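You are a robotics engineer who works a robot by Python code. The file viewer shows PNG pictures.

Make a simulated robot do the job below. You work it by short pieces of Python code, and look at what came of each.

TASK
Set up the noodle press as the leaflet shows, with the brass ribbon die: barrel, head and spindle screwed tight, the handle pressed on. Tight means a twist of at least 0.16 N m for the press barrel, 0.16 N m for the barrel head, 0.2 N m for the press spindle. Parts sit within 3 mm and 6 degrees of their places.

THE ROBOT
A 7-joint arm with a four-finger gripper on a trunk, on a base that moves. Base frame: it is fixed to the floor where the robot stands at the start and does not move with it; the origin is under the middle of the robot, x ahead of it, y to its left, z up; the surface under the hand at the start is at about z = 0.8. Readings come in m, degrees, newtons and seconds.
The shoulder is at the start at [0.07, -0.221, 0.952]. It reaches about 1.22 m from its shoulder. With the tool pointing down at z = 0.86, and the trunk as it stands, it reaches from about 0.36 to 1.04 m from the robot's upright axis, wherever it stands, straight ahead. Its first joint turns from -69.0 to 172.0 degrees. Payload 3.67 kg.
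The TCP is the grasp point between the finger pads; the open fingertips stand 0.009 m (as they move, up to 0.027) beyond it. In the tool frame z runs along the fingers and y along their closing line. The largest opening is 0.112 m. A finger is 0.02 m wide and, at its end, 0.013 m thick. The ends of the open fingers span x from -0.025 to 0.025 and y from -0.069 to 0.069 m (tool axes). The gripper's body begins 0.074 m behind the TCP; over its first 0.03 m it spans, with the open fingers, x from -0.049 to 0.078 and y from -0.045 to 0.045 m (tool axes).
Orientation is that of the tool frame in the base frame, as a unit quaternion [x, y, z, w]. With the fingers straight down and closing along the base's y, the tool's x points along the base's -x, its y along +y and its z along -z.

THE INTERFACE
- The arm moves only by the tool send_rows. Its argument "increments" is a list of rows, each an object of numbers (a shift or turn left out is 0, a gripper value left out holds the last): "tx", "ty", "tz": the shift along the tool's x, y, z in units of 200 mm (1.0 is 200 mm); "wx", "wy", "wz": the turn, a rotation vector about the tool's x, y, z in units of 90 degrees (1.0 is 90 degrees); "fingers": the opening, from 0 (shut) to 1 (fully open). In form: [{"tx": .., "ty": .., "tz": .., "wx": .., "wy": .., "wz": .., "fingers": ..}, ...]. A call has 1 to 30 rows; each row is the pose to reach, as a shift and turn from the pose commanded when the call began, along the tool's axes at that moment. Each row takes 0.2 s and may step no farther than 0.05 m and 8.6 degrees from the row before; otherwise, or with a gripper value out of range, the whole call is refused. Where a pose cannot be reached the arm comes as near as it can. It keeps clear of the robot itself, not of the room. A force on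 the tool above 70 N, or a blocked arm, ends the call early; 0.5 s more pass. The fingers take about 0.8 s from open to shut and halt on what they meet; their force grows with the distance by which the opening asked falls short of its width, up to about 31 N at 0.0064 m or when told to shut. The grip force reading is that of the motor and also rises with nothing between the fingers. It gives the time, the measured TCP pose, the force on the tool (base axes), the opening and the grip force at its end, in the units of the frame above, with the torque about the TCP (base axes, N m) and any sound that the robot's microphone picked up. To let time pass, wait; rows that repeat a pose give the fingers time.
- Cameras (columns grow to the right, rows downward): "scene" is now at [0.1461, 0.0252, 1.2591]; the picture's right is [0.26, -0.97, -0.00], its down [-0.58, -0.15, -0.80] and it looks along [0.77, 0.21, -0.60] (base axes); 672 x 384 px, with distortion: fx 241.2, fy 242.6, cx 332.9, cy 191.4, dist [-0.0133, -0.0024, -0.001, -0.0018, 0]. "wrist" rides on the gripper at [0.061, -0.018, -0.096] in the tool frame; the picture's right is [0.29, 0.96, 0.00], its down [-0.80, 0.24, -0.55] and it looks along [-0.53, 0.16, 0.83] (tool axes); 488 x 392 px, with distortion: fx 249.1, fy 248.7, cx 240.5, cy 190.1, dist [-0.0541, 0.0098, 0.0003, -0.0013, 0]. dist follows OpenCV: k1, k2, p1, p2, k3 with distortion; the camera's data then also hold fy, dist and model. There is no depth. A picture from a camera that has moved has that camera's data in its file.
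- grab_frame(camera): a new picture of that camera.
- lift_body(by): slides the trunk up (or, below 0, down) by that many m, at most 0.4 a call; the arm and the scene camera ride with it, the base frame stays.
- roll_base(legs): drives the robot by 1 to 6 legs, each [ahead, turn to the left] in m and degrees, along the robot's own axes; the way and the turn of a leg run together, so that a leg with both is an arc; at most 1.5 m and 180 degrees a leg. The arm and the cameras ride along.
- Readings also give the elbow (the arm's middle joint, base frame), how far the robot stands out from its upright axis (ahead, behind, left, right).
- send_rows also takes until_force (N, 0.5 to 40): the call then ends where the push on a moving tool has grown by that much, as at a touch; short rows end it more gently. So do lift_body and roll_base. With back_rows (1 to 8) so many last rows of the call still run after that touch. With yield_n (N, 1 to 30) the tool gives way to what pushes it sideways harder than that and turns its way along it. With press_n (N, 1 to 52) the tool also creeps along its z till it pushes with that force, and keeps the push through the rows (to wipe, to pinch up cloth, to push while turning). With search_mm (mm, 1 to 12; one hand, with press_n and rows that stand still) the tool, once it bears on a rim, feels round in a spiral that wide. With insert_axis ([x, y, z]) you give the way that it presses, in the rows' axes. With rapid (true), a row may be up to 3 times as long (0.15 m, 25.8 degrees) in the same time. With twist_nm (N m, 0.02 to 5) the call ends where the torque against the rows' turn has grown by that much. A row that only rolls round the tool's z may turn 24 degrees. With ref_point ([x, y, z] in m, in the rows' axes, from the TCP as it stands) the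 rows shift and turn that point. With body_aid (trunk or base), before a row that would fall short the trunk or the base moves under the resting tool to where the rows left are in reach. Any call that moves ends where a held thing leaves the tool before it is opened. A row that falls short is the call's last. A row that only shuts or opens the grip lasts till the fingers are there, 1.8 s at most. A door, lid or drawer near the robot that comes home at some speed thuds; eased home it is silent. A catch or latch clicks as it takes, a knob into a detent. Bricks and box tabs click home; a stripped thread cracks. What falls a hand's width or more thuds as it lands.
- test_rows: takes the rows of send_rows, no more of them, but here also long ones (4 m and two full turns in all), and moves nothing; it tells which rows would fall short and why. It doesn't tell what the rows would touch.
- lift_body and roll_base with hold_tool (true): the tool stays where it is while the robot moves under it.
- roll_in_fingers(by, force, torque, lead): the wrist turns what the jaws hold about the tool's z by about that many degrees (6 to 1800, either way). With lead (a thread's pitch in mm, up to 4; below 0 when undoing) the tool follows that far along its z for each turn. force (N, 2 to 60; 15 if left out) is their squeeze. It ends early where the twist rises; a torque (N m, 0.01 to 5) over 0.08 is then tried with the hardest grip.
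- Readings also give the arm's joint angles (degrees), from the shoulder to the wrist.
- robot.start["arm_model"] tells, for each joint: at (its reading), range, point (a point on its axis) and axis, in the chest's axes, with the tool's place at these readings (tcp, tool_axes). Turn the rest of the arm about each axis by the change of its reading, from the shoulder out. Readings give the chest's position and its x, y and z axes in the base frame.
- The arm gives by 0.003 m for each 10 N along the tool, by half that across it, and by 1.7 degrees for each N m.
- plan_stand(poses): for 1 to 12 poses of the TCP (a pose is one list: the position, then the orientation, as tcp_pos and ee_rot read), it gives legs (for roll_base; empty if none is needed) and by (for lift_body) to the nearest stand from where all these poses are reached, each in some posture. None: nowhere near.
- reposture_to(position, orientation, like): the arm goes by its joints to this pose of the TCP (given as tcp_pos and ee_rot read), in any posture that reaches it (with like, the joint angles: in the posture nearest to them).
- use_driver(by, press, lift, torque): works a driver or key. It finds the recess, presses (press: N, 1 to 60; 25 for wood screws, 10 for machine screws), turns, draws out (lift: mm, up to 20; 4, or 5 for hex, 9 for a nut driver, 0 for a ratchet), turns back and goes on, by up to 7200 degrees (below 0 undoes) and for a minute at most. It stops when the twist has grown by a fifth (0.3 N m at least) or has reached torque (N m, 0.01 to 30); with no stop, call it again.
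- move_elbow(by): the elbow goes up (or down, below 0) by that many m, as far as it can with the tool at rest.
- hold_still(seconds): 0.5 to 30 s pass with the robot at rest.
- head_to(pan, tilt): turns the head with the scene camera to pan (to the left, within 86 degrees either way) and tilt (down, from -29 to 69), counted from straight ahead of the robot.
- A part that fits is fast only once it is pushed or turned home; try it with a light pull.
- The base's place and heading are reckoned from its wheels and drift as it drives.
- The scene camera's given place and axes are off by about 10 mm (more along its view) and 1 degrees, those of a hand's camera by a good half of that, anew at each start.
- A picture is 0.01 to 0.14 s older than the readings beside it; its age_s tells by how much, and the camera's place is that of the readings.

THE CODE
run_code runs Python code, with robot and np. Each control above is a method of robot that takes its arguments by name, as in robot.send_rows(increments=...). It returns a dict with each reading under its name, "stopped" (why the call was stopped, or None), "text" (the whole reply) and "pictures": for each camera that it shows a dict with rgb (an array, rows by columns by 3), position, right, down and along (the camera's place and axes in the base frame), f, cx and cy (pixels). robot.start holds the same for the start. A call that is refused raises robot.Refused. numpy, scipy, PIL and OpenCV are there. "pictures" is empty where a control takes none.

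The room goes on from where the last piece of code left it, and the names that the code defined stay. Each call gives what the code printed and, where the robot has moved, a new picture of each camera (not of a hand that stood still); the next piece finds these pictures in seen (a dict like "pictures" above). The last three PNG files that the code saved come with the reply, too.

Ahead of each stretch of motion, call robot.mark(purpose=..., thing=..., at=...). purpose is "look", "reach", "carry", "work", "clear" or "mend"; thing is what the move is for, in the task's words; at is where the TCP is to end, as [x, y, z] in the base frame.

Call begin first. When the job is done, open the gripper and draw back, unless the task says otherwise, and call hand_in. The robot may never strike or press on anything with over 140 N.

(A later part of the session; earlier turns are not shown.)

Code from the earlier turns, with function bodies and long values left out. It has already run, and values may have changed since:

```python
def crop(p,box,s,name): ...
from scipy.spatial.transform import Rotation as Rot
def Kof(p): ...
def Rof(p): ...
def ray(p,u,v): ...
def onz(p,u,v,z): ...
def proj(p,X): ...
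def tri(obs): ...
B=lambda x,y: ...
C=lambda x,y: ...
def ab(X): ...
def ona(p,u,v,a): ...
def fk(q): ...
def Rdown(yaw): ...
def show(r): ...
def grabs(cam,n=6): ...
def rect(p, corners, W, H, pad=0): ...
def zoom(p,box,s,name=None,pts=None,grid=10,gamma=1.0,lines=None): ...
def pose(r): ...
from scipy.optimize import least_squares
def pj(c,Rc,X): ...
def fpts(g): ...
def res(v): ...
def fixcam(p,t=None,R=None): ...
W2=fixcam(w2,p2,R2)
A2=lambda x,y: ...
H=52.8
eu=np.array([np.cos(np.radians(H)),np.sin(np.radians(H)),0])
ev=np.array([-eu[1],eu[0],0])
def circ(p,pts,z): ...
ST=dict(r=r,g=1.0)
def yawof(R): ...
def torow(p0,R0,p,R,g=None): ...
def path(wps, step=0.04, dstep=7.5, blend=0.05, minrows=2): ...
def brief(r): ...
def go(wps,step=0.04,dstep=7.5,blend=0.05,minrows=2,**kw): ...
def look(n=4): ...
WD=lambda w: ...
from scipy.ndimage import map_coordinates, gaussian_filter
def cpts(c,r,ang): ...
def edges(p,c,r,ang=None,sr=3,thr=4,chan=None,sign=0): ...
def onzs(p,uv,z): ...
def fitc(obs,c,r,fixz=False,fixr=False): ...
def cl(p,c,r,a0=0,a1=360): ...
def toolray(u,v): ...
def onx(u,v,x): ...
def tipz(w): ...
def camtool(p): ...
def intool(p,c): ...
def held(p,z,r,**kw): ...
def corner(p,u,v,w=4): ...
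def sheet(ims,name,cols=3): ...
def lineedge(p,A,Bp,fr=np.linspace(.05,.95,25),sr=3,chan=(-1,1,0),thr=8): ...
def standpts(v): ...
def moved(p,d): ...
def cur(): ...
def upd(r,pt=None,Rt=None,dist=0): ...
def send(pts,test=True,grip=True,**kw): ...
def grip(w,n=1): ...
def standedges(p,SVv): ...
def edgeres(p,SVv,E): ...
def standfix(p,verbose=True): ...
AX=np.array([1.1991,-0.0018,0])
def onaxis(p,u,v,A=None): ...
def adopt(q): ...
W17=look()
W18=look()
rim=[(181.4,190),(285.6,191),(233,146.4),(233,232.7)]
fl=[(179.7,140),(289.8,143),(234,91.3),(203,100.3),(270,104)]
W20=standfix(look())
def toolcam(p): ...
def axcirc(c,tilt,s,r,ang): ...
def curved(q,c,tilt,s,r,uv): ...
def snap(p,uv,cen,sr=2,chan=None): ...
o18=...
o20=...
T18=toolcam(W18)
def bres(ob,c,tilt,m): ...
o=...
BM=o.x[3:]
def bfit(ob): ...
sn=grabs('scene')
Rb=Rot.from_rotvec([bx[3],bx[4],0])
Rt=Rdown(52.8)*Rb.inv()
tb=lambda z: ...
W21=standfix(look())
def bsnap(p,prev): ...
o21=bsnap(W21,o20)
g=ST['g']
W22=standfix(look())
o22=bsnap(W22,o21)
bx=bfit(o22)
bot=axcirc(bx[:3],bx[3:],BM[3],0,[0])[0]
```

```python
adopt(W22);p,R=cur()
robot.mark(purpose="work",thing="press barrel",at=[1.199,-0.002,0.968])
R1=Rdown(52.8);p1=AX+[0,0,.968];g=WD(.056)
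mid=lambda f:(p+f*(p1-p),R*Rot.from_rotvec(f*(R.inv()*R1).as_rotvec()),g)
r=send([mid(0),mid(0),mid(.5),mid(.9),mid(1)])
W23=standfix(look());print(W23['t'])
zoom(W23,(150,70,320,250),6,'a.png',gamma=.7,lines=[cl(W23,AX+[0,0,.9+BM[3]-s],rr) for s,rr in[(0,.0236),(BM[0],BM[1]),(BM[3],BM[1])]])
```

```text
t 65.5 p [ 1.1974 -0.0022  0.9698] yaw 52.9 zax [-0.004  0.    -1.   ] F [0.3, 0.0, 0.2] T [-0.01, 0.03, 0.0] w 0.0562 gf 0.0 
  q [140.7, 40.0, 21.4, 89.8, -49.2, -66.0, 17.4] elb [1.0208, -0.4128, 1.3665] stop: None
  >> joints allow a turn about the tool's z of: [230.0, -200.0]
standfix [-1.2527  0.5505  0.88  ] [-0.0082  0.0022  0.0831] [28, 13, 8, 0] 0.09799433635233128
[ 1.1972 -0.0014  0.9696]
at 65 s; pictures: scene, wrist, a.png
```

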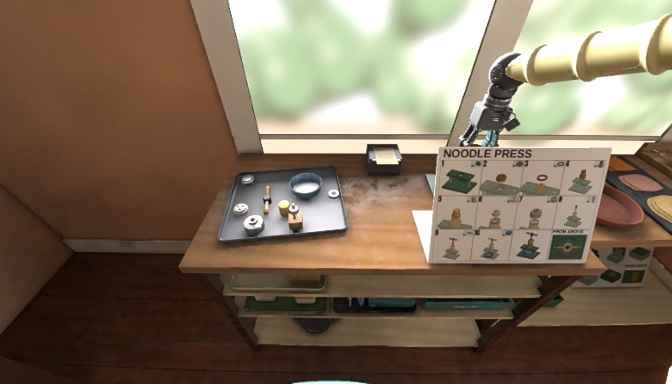

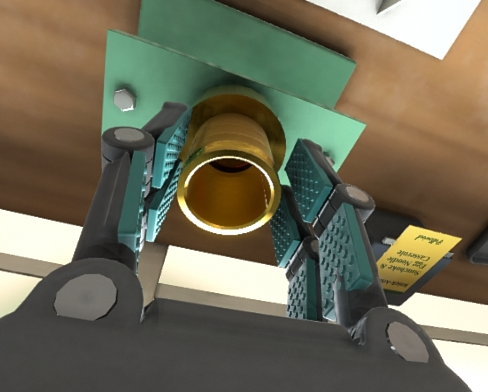

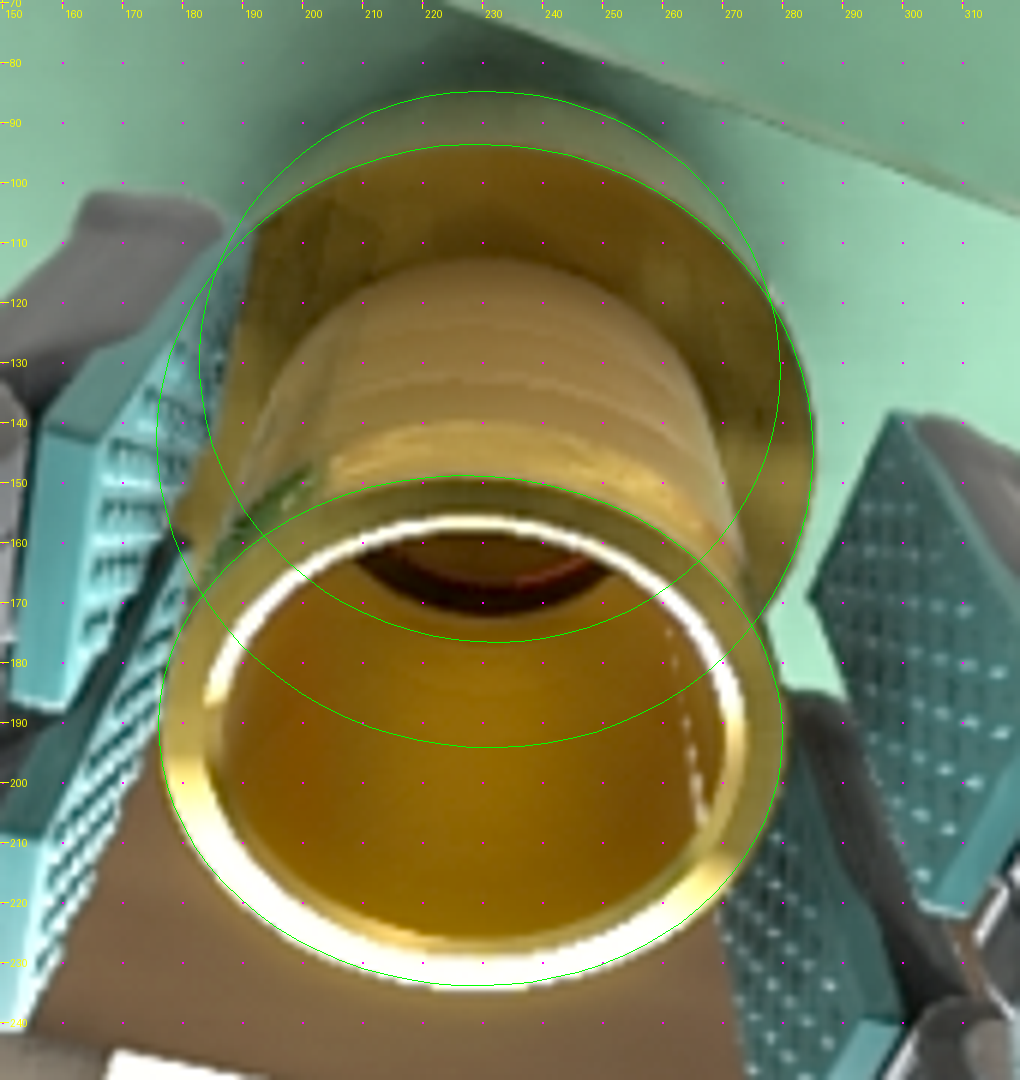

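```python
adopt(W23);R=Rdown(52.8)
r=send([(AX+[-.0003,0,.9685],R,WD(.054))])
def roll(**kw):
    r=robot.roll_in_fingers(**kw);upd(r);ST['g']=WD(r['grip_width']);brief(r);return r
r=roll(by=900,force=15,torque=0.26,lead=2.5)
W24=look()
zoom(W24,(150,70,320,250),6,'a.png',gamma=.7,lines=[cl(W24,AX+[0,0,.895+BM[3]-s],rr) for s,rr in[(0,.0236),(BM[0],BM[1]),(BM[3],BM[1])]])
```

```text
t 66.2 p [ 1.1978 -0.002   0.9682] yaw 52.9 zax [-0.003  0.001 -1.   ] F [0.2, 0.2, 0.5] T [-0.03, 0.02, 0.0] w 0.0542 gf 0.1 
  q [140.6, 40.0, 21.2, 89.7, -49.3, -65.9, 17.3] elb [1.0211, -0.4172, 1.3649] stop: None
  >> joints allow a turn about the tool's z of: [230.0, -200.0]
t 114.8 p [ 1.1988 -0.0035  0.9681] yaw -128.6 zax [-0.008  0.012 -1.   ] F [0.1, 0.1, -1.2] T [0.04, 0.03, 0.01] w 0.0668 gf 0.0 
  q [133.9, -9.2, -37.1, 90.0, 38.2, -59.6, 137.1] elb [0.7815, -0.0952, 1.4099] stop: None
  >> mean force: [0.34, 0.04, 0.24]
  >> fingers rolled: 900.0
  >> strokes: 6
at 115 s; pictures: scene, wrist, a.png
```

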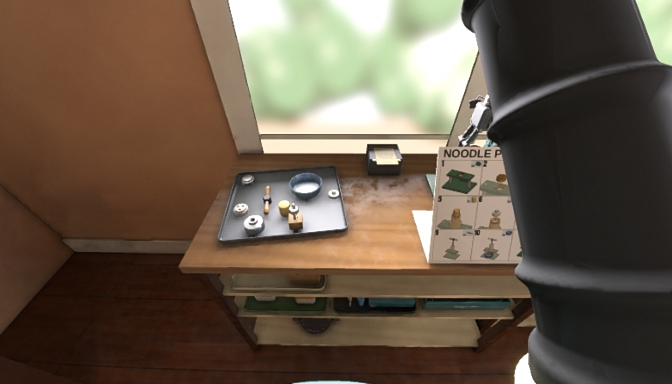

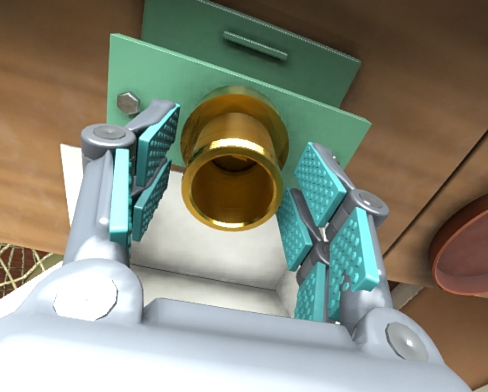

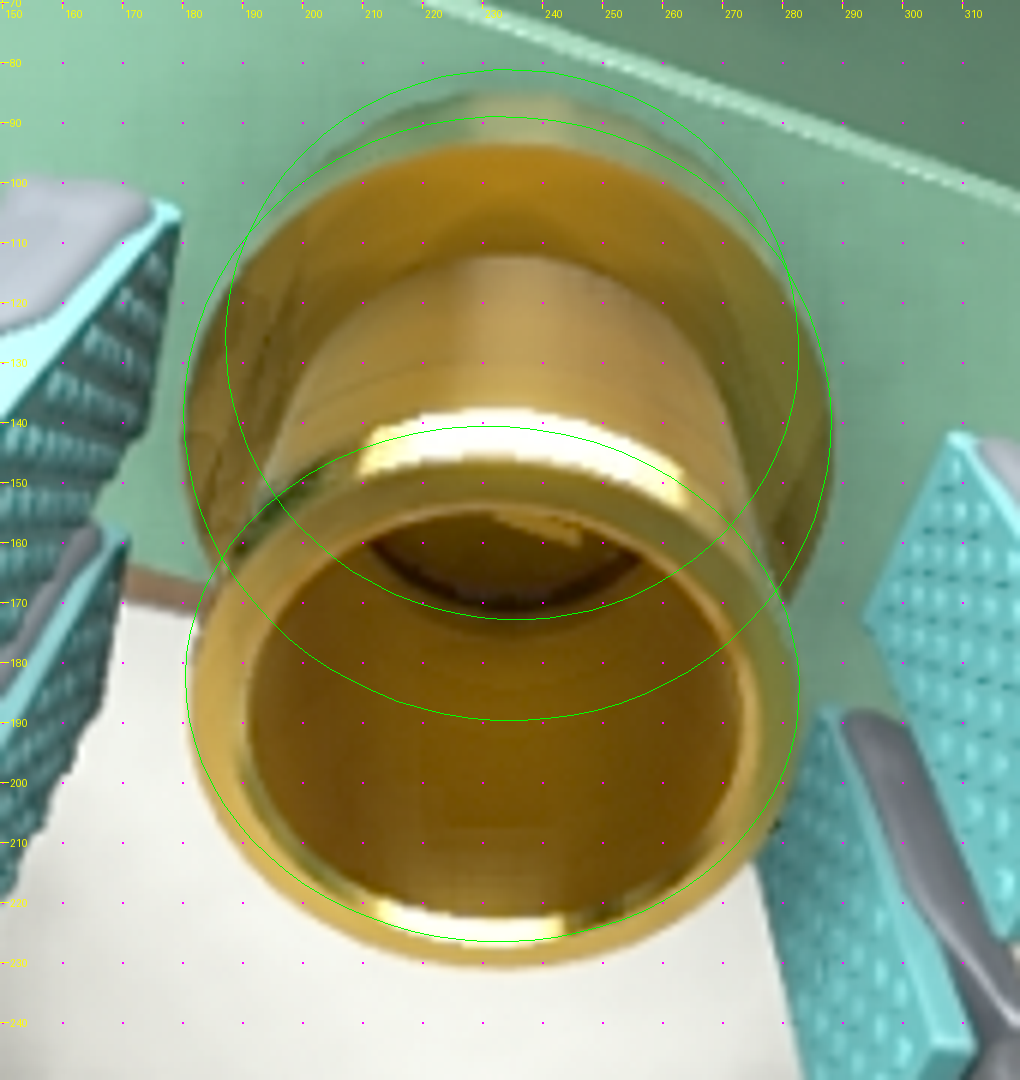

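```python
print(ST['r']['text'])
W24=standfix(W24);print(W24['t'])
def bworld(p,ob):
    o=least_squares(lambda v:bres(ob,v[:3],v[3:],BM),[0,0,-.004,0,0.0],x_scale=[.001]*3+[.02]*2);x=o.x
    bot=axcirc(x[:3],x[3:],BM[3],0,[0])[0]
    print('top',p['t']+p['R'].apply(x[:3]),'bottom',p['t']+p['R'].apply(bot),'axis',(p['R']*Rot.from_rotvec([x[3],x[4],0])).apply([0,0,1]),'top in tool',x[:3],o.fun.round(1));return x
o24=bsnap(W24,dict(rim=[(181.5,190),(284,190),(232,146),(233,231),(200,221),(264,221),(255,150)],fl=[(234,93.3),(210,98.5),(260,99),(180,140),(288.5,143)],ju=[(234,111.8),(215,116),(255,117)],bo=[(234,84.7)]))
bworld(W24,o24)
o23=bsnap(W23,dict(rim=[(176.5,191),(280.5,192),(228,149),(229,234.5),(195,224),(260,225),(250,153)],fl=[(229,93.7),(205,99),(255,99),(285.5,145)],ju=[(229,112.3),(212,116),(250,117)],bo=[(230,85.5)]))
bworld(W23,o23)
zoom(W24,(60,0,400,230),4,'a.png',np.concatenate([e[2] for e in W24['E'] if len(e[2])]+list(o24.values())))
```

```text
t: 114.8
tcp_pos: [1.1988, -0.0035, 0.9681]
ee_rot: [0.901, 0.434, -0.001, -0.007]
contact_force: [0.1, 0.1, -1.2]
mean force: [0.34, 0.04, 0.24]
torque: [0.04, 0.03, 0.01]
grip_width: 0.0668
grip_force: 0.0
joint angles: [133.9, -9.2, -37.1, 90.0, 38.2, -59.6, 137.1]
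elbow: [0.7815, -0.0952, 1.4099]
trunk travel left (down, up): [-0.519, 0.321]
robot x, y, heading: [0.3699, -0.3673, 52.8]
stands out: [0.876, 0.28, 0.3, 0.508]
chest position: [0.3741, -0.3657, 1.0717]
chest axes: [[0.6053, 0.796, -0.0002], [-0.796, 0.6053, 0.0003], [0.0004, 0.0, 1.0]]
head pan, tilt: [0.1, 41.9]
fingers rolled: 900.0
strokes: 6
standfix [-0.2956  0.8145  0.1021] [-0.0029  0.0009  0.0473] [5, 8, 11, 10] 0.06338342935175328
[ 1.1985 -0.0027  0.9682]
top [ 1.1982 -0.0026  0.97  ] bottom [ 1.1979 -0.0034  0.8965] axis [-0.0046 -0.0106 -0.9999] top in tool [-0.0001 -0.0003 -0.0018] [-0.1 -0.2 -0.2  0.2  0.  -0.1  0.2 -0.1  0.  -0.1  0.2  0.2  0.2 -0.1  0.1 -0. ]
top [ 1.199  -0.002   0.9744] bottom [ 1.1989 -0.0019  0.9008] axis [-0.0013  0.0016 -1.    ] top in tool [-0.0006 -0.0018 -0.0048] [ 0.4  0.3 -0.2 -0.  -0.3 -0.   0.1 -0.2 -0.1  0.  -0.   0.1  0.2  0.  -0.1]
at 115 s; pictures: a.png
```

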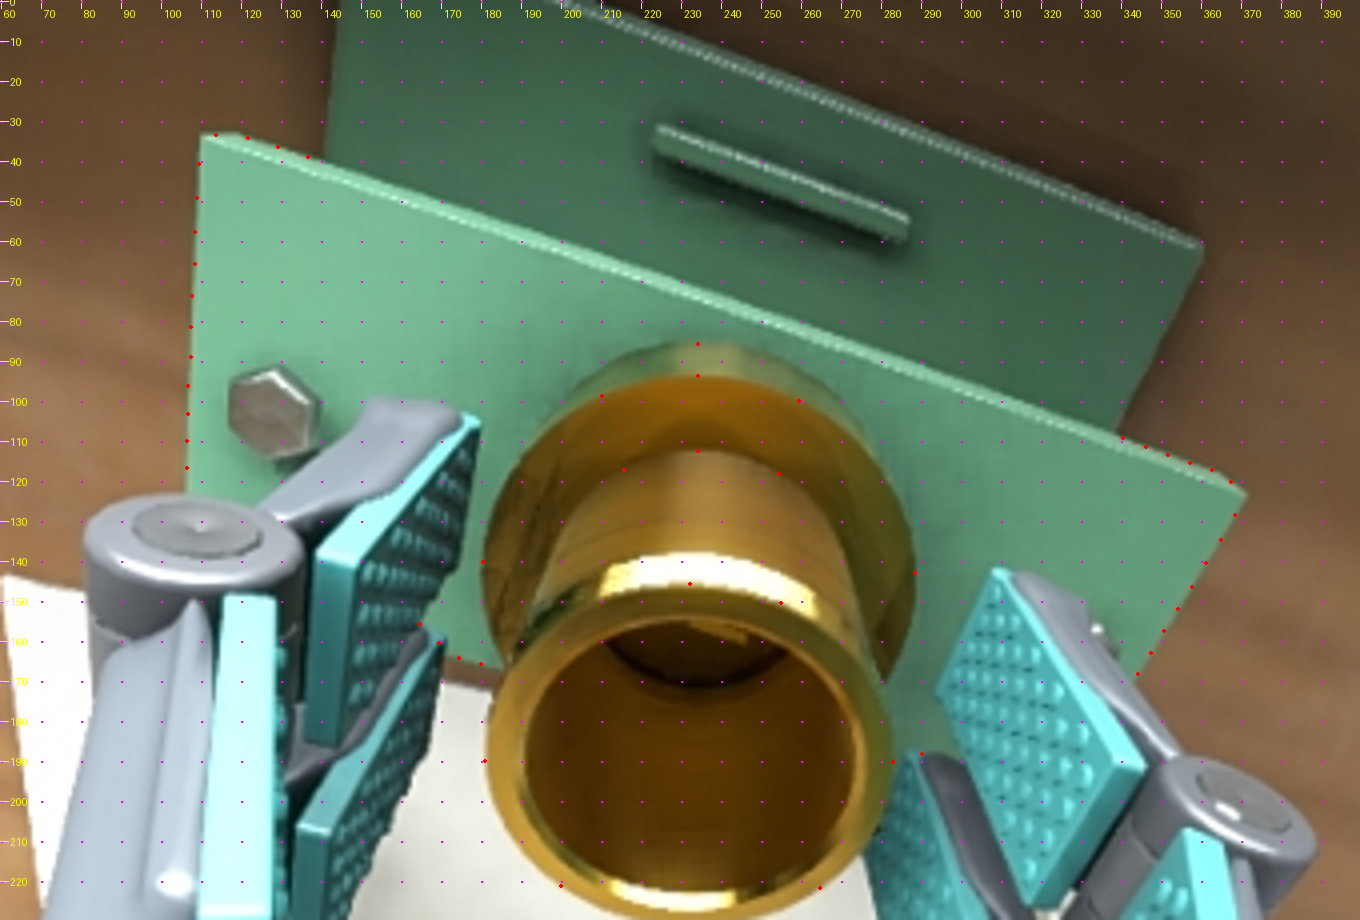

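```python
r=roll(by=720,force=15,torque=0.26,lead=2.0)
W25=standfix(look());print(W25['t'])
zoom(W25,(150,70,320,250),6,'a.png',gamma=.7,lines=[cl(W25,AX+[0,0,.895+BM[3]-s],rr) for s,rr in[(0,.0236),(BM[0],BM[1]),(BM[3],BM[1])]])
```

```text
t 146.5 p [ 1.1996 -0.0043  0.9684] yaw -20.9 zax [-0.022  0.012 -1.   ] F [-0.3, 0.0, 0.2] T [-0.02, -0.06, -0.01] w 0.0668 gf 0.2 
  q [141.8, 6.8, -17.7, 89.5, 8.8, -53.0, 50.2] elb [0.8549, -0.2141, 1.4517] stop: the twist at the wrist rose to the torque asked for
  >> mean force: [-0.5, -0.08, 0.19]
  >> fingers rolled: 296.0
  >> strokes: 4
  >> stopped: the twist at the wrist rose to the torque asked for
standfix [-0.5564  2.1383 -0.8102] [-0.0288 -0.0124  0.1474] [11, 11, 8, 18] 0.0981129370037251
[ 1.199  -0.0022  0.9676]
at 147 s; pictures: scene, wrist, a.png
```

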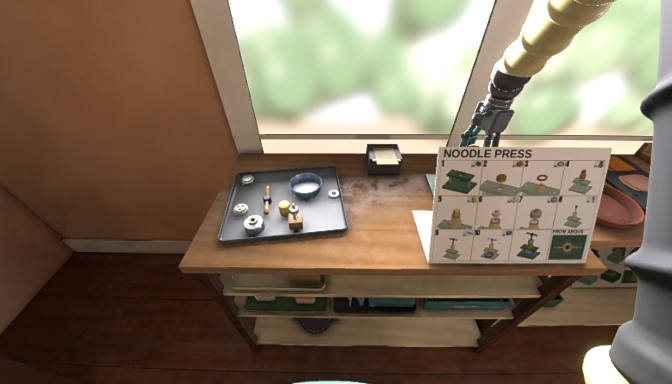

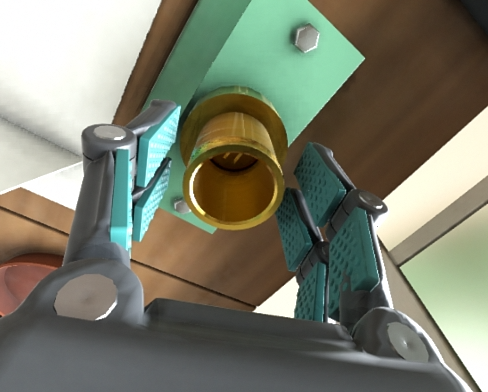

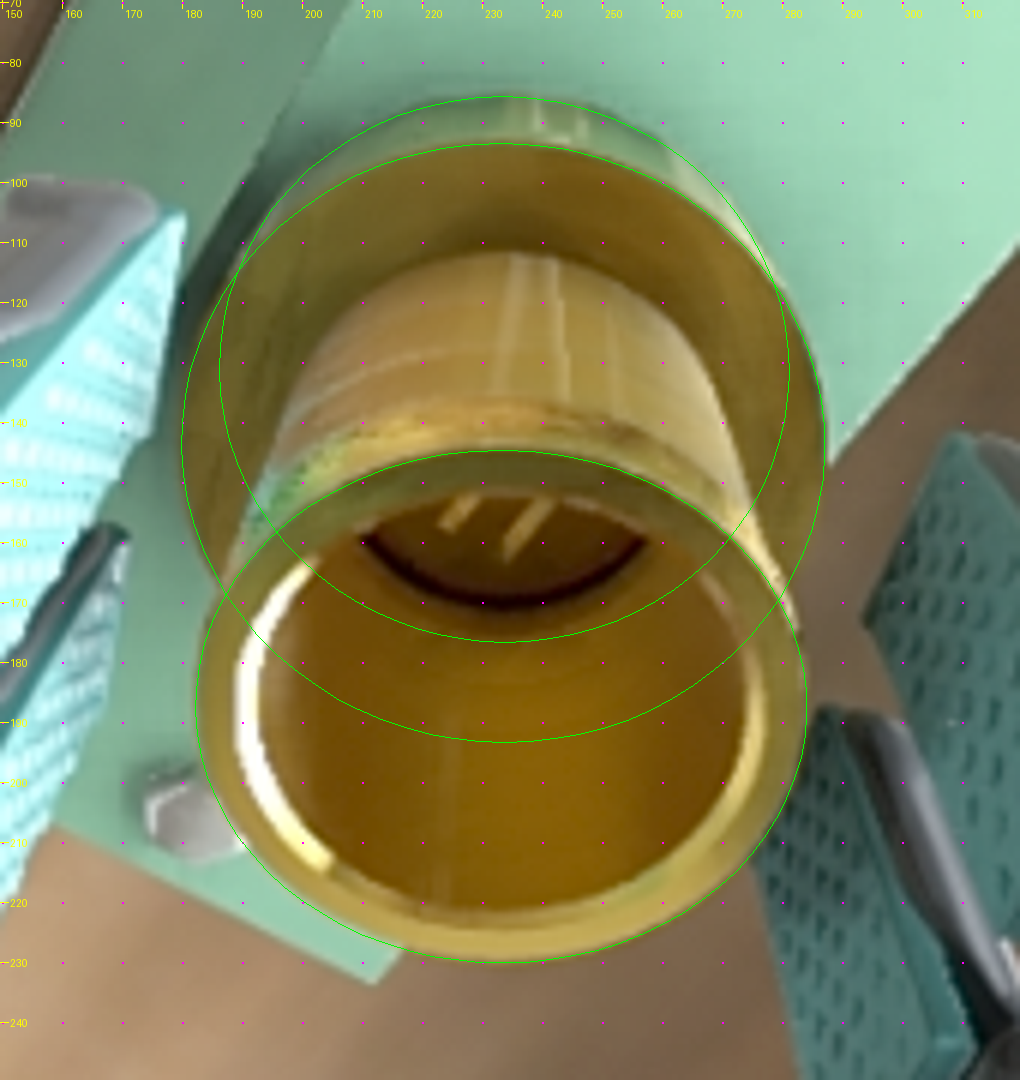

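```python
adopt(W25);p,R=cur()
dough=np.array([0.6592,0.270,0.8385])
print(tri([(W2,277.5,120.5),(W17,365.7,175.5)]))
robot.mark(purpose="reach",thing="dough",at=[0.659,0.270,0.857])
YD=70
r=go([(p+[0,0,.06],R),(p+[0,0,.07]+.15*ev+.02*eu,Rdown(0)),(dough+[0,0,.13]-.08*ev+.02*eu,Rdown(60),WD(.05)),(dough+[0,0,.055],Rdown(YD),WD(.05))],step=.045,dstep=8,blend=.05)
W26=look();zoom(W26,(150,0,330,200),6,'a.png',lines=[cl(W26,dough,.0175)])
```

```text
(array([0.6585, 0.2688, 0.8408]), [0.0004, 0.0004])
t 151.3 p [0.6591 0.268  0.8877] yaw 69.8 zax [ 0.002  0.001 -1.   ] F [0.2, 0.1, 0.5] T [-0.03, -0.02, -0.03] w 0.0504 gf 0.0 
  q [140.1, -13.7, 31.2, 97.1, -15.2, -43.0, 26.6] elb [0.6878, -0.085, 1.4334] stop: None
  >> joints allow a turn about the tool's z of: [0.0, -230.0]
at 151 s; pictures: scene, wrist, a.png
```

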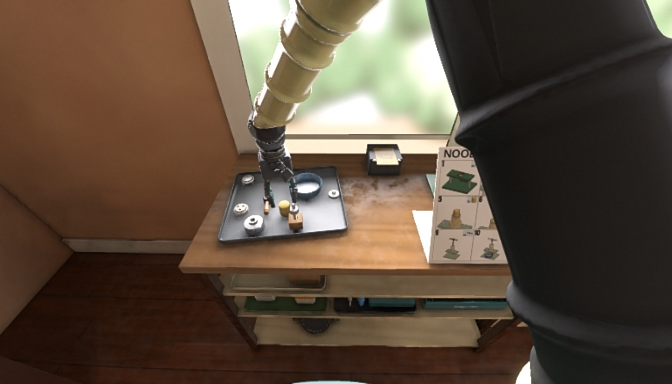

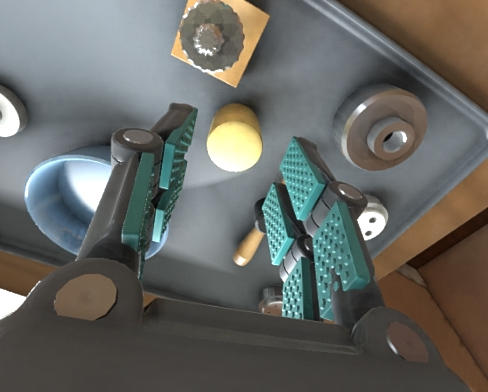

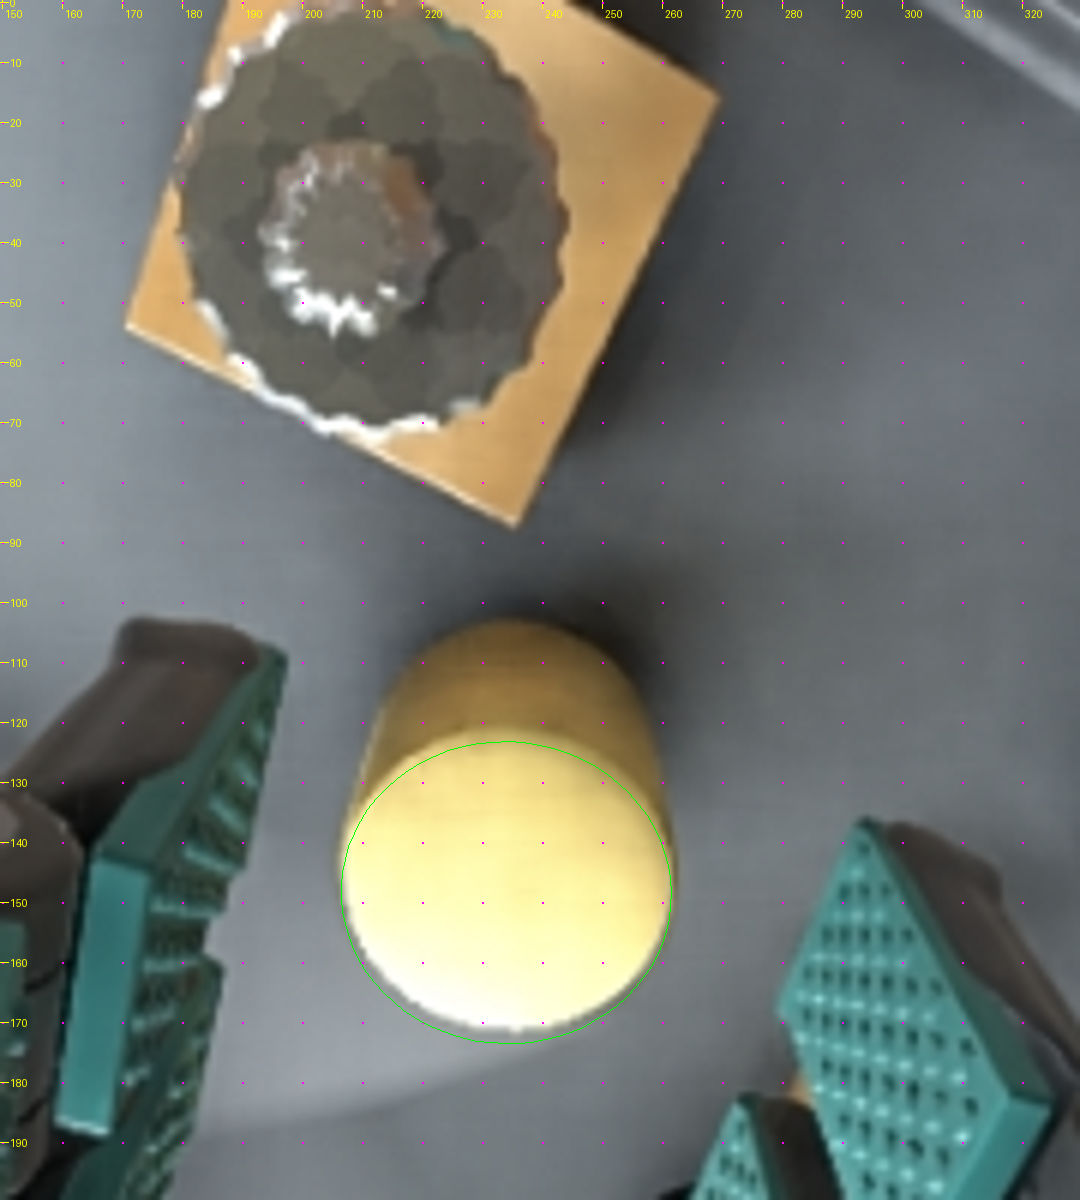

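```python
e26=edges(W26,dough+[0,-.001,0],.0175,chan=[1,1,0],sign=-1,sr=4)
o=[(W26,e26),(W2,edges(W2,dough,.0175,chan=[1,1,0],sign=-1,sr=3)),(W17,edges(W17,dough,.0175,chan=[1,1,0],sign=-1,sr=4,thr=30))]
f=fitc(o,dough,.0175);print(f)
f=fitc([(W26,e26)],f[0],.0175,fixz=True);print(f);dough=f[0];RD=f[1]
print('bottom',[(z,np.linalg.norm(onz(W26,235,103,z)[:2]-dough[:2]).round(4)) for z in(.802,.804,.806)])
print('spindle tip',tri([(W26,206.7,38.5),(W17,383,134),(W2,266.5,92.5)]))
R=Rdown(YD)
r=go([(np.r_[dough[:2],dough[2]+.035],R,WD(.047)),(np.r_[dough[:2],dough[2]+.027-.009],R,WD(.045))],step=.012,blend=.005)
W27=look();h=held(W27,.018,RD,chan=[1,1,0],sign=-1,sr=7);print(h[:3]);f=fitc([(W27,h[3])],dough,RD,fixr=True);print(f,intool(W27,f[0]))
zoom(W27,(160,90,310,220),7,'a.png',h[3])
```

```text
(array([0.6589, 0.2665, 0.8432]), np.float64(0.01670943426145323), 0.5)
(array([0.6588, 0.2663, 0.8432]), np.float64(0.016707330175966387), 0.1)
bottom [(0.802, np.float64(0.0161)), (0.804, np.float64(0.0166)), (0.806, np.float64(0.0172))]
spindle tip (array([0.6632, 0.2064, 0.8889]), [0.0009, 0.0003, 0.0012])
t 152.6 p [0.6577 0.2669 0.8638] yaw 70.4 zax [ 0.002  0.004 -1.   ] F [-0.8, -0.3, -0.1] T [-0.02, 0.01, 0.01] w 0.0459 gf 0.0 
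  q [138.7, -14.5, 30.5, 97.7, -15.6, -40.8, 26.5] elb [0.6874, -0.0738, 1.4255] stop: None
  >> joints allow a turn about the tool's z of: [0.0, -230.0]
(array([ 0.0005, -0.0006,  0.018 ]), np.float64(0.016281097300473887), 0.08)
(array([0.6589, 0.2676, 0.8412]), np.float64(0.016707330175966387), 0.08) [-0.0011 -0.0002  0.021 ]
at 153 s; pictures: scene, wrist, a.png
```

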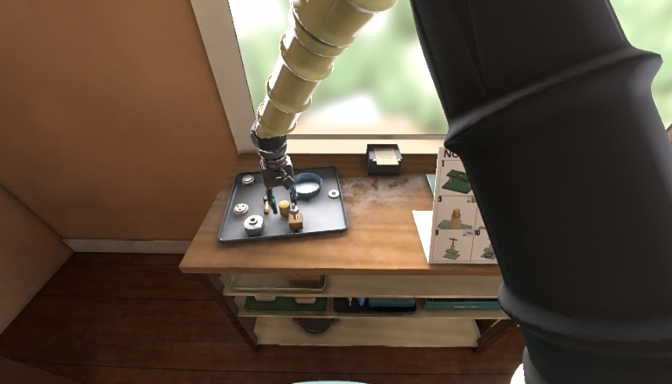

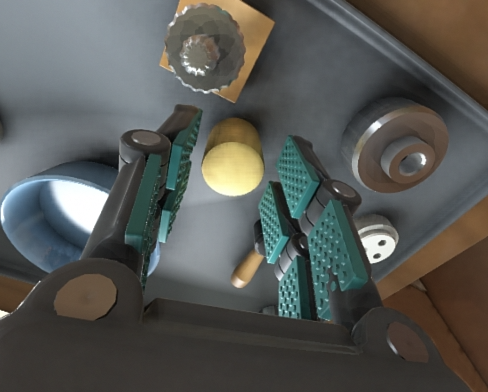

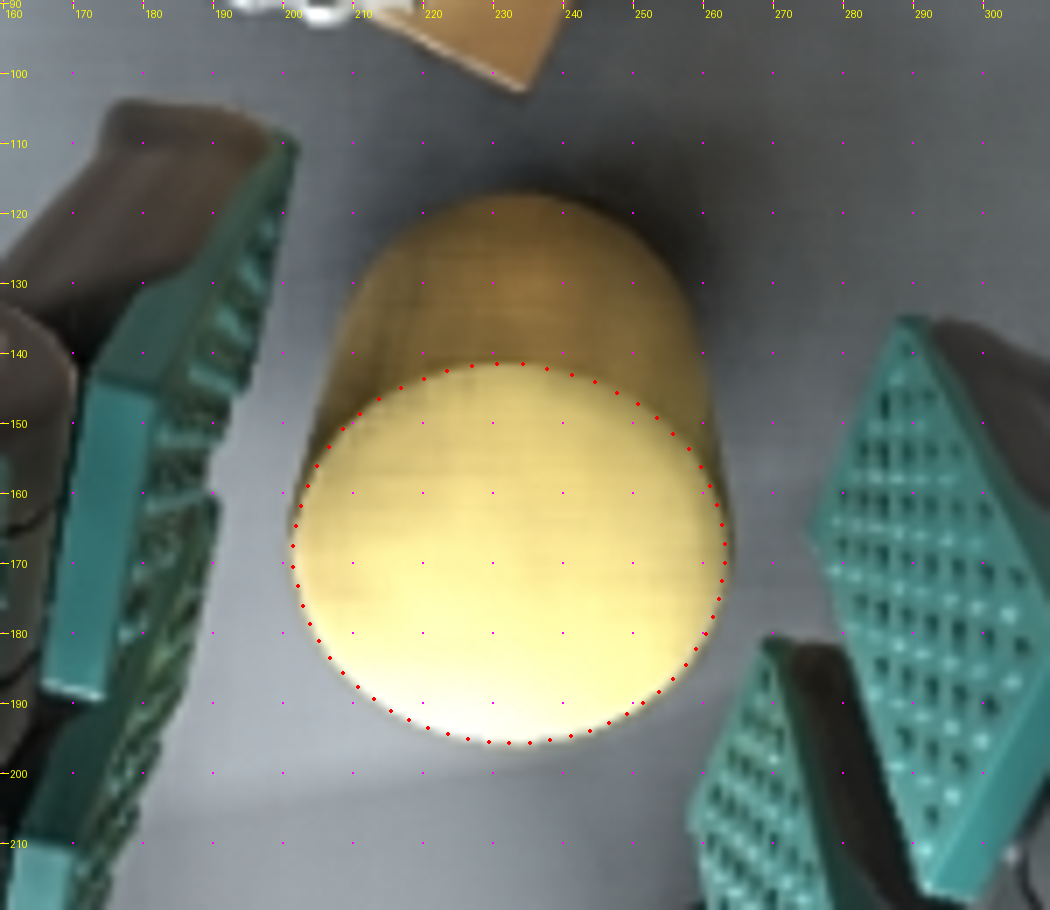

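```python
p,R=cur();p1=p+R.apply([-.001,0,.003])
r=send([(p1,R,WD(.040)),(p1,R,WD(.0285)),(p1,R,WD(.0285)),(p1,R,WD(.0285))])
W28=look();h=held(W28,.0185,RD,chan=[1,1,0],sign=-1,sr=5);print(h[:3])
assert 0.029<r['grip_width']<0.036
robot.mark(purpose="carry",thing="dough",at=[1.199,-0.002,0.998])
p,R=cur();Rs=Rdown(55)
r=go([(p+[0,0,.09],None),(p+[0,0,.19]-.16*ev+.06*eu,None),(AX+[0,0,1.075]+.04*ev,Rs),(AX+[0,0,1.045],Rs)],step=.04,blend=.06)
W29=standfix(look());print(W29['t'],intool(W29,AX+[0,0,.9686]))
h=held(W29,.0185,RD,chan=[1,1,0],sign=-1,sr=4);print(h[:3])
zoom(W29,(160,70,310,220),7,'a.png',h[3],lines=[cl(W29,AX+[0,0,.9686],.0236)])
```

```text
t 153.7 p [0.6592 0.2663 0.862 ] yaw 70.4 zax [ 0.002  0.004 -1.   ] F [0.8, -0.7, 3.2] T [-0.01, -0.02, -0.02] w 0.0327 gf 17.1 
  q [138.3, -14.3, 30.5, 97.6, -16.1, -40.7, 26.8] elb [0.6881, -0.0735, 1.4249] stop: None
  >> mean force: [0.51, -0.22, 2.84]
  >> joints allow a turn about the tool's z of: [0.0, -230.0]
(array([-0.0006,  0.0001,  0.0185]), np.float64(0.016692849789980386), 0.13)
t 158.2 p [ 1.2    -0.0027  1.0476] yaw 54.8 zax [ 0.006 -0.003 -1.   ] F [-0.2, 0.4, -0.9] T [-0.02, 0.01, 0.02] w 0.0327 gf 17.1 
  q [148.8, 26.0, 5.0, 86.9, -28.2, -63.7, 1.5] elb [0.9374, -0.3647, 1.4529] stop: None
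  >> joints allow a turn about the tool's z of: [230.0, -190.0]
standfix [ 0.7791 -0.3824  0.6911] [-0.0138  0.0508  0.1293] [28, 14, 12, 10] 0.1361562084893539
[ 1.2006 -0.0029  1.0479] [-0.0001  0.002   0.0793]
(array([-0.0005,  0.0002,  0.0185]), np.float64(0.016773437076526423), 0.14)
at 158 s; pictures: scene, wrist, a.png
```

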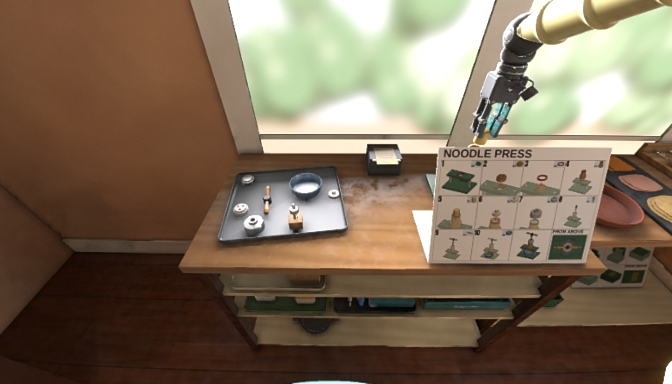

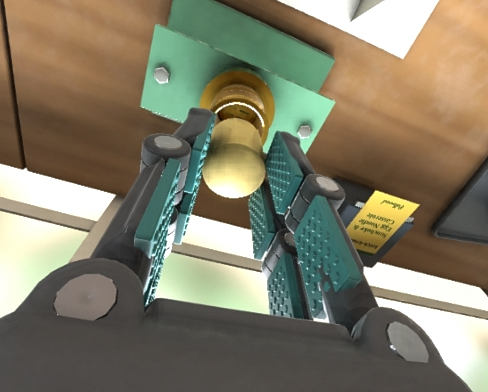

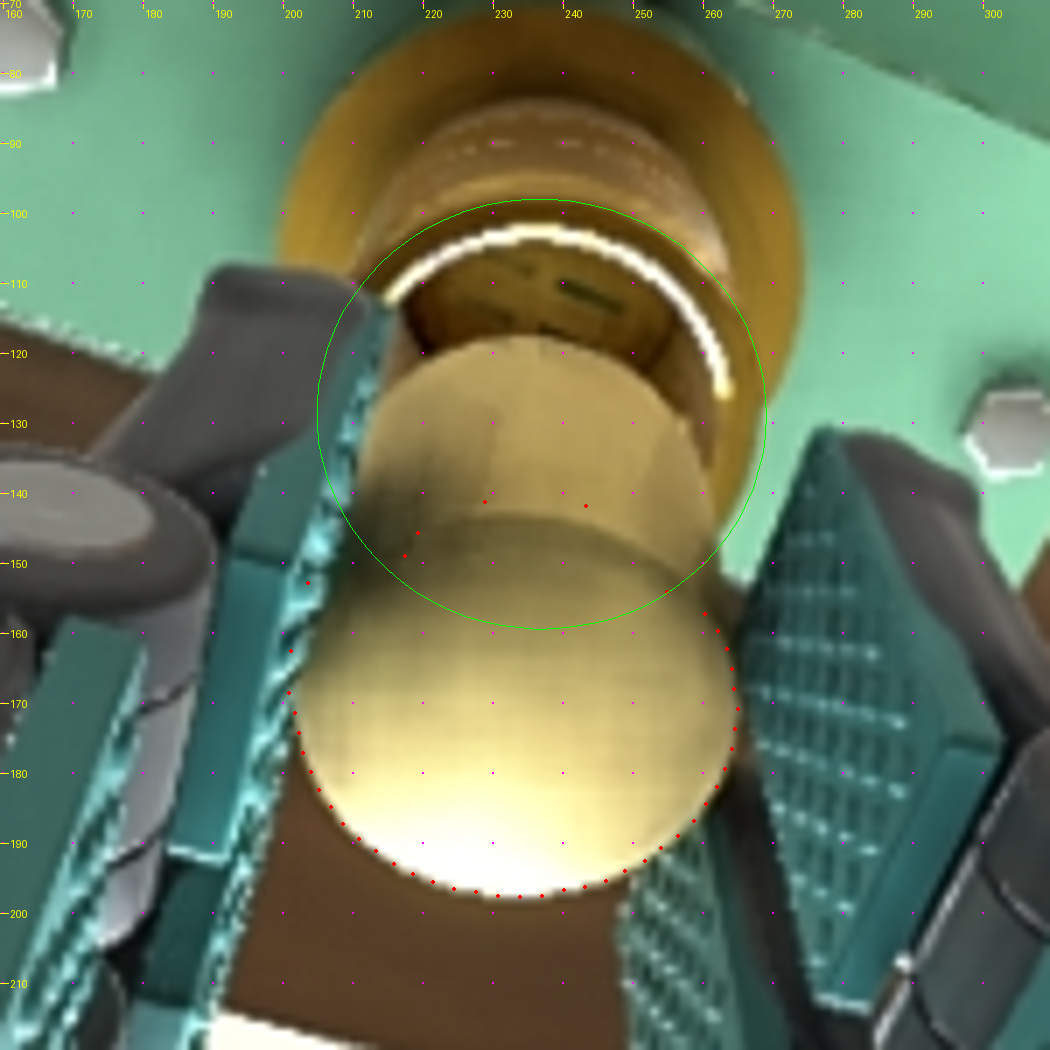

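```python
adopt(W29);R=Rdown(55);tg=AX-R.apply([-.0005,.0002,0])
r=go([(tg+[0,0,1.032],R),(tg+[0,0,.997],R)],step=.008,blend=.005,until_force=4)
W30=standfix(look());print(W30['t'],intool(W30,AX+[0,0,.9686]))
zoom(W30,(160,70,310,220),7,'a.png',lines=[cl(W30,AX+[0,0,.9686],.0236)])
```

```text
t 161.2 p [ 1.1979 -0.0005  0.9997] yaw 54.9 zax [ 0.006 -0.003 -1.   ] F [1.1, -2.0, 2.8] T [-0.03, -0.03, 0.04] w 0.0327 gf 17.2 
  q [146.1, 26.5, 5.0, 89.0, -29.5, -59.3, 2.8] elb [0.9517, -0.3559, 1.4394] stop: stopped in row 8: the force on the tool changed by as much as was asked; the commanded pose now lies on the row's line, as far along as the tool got
  >> joints allow a turn about the tool's z of: [230.0, -190.0]
  >> stopped in row 8: the force on the tool changed by as much as was asked; the commanded pose now lies on the row's line, as far along as the tool got
standfix [ 0.8054 -0.6267 -0.4599] [-0.0147 -0.0063  0.3304] [30, 14, 11, 6] 0.09650939390291578
[ 1.1987 -0.0011  0.9992] [ 0.0003 -0.0006  0.0306]
at 161 s; pictures: scene, wrist, a.png
```

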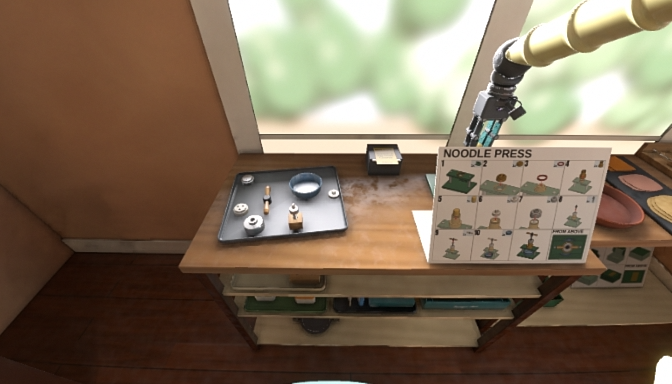

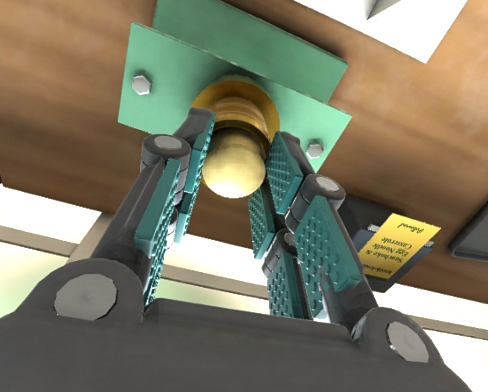

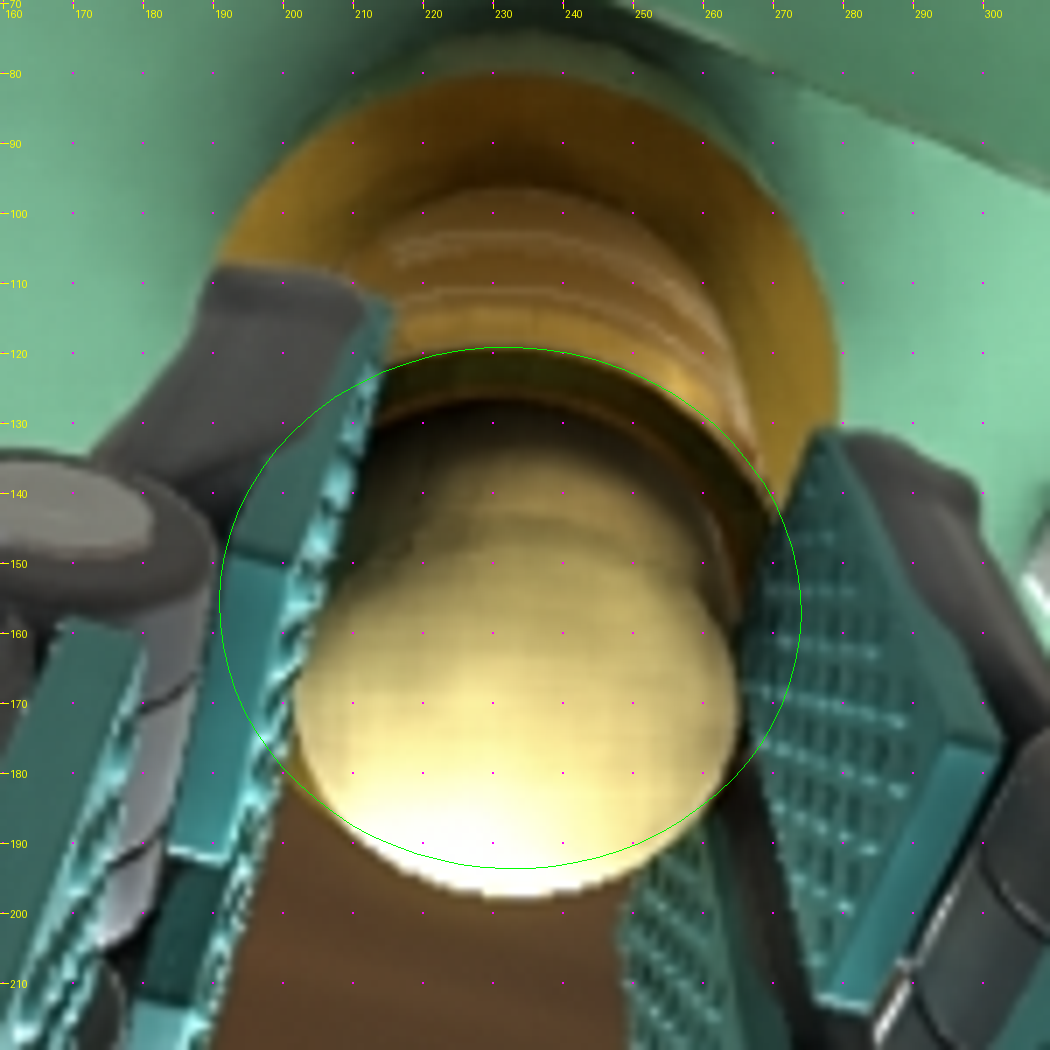

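```python
adopt(W30);p,R=cur()
robot.mark(purpose="clear",thing="dough",at=[1.199,-0.002,1.03])
g=WD(.048)
r=send([(p+[0,0,.0015],R,g),(p+[0,0,.0015],R,g),(p+[0,0,.012],R,g),(p+[0,0,.035],R,g)])
W31=standfix(look());zoom(W31,(160,70,310,220),7,'a.png',gamma=.6,lines=[cl(W31,AX+[0,0,.952],.0168)])
piston=np.array([0.8316,0.2423,0.822])
robot.mark(purpose="reach",thing="piston",at=[0.8316,0.2423,0.84])
p,R=cur()
r=go([(p+[0,0,.005]+.2*ev,None),(piston+[0,0,.13]-.03*ev,Rdown(H)),(piston+[0,0,.058],Rdown(H))],step=.045,blend=.08)
W32=look();zoom(W32,(170,80,300,200),8,'b.png',lines=[cl(W32,piston,.006)])
```

```text
t 163.2 p [ 1.1942 -0.0011  1.0349] yaw 54.9 zax [ 0.006 -0.003 -1.   ] F [-0.4, 0.0, -0.3] T [-0.03, -0.02, -0.03] w 0.048 gf 0.1 
  q [148.3, 26.0, 5.1, 88.0, -28.5, -62.3, 2.2] elb [0.938, -0.3599, 1.45] stop: None
  >> joints allow a turn about the tool's z of: [220.0, -190.0]
standfix [ 1.0641  0.0209 -0.2176] [-0.0236 -0.0011  0.2667] [29, 14, 8, 11] 0.13224519163220116
t 166.9 p [0.8341 0.2422 0.8799] yaw 53.0 zax [ 0.004  0.002 -1.   ] F [-0.1, 0.1, 0.7] T [-0.03, 0.01, 0.0] w 0.048 gf 0.1 
  q [136.8, -4.3, 20.9, 95.3, -16.4, -43.5, 30.1] elb [0.7796, -0.1129, 1.4249] stop: None
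  >> joints allow a turn about the tool's z of: [60.0, -230.0]
at 167 s; pictures: scene, wrist, a.png, b.png
```

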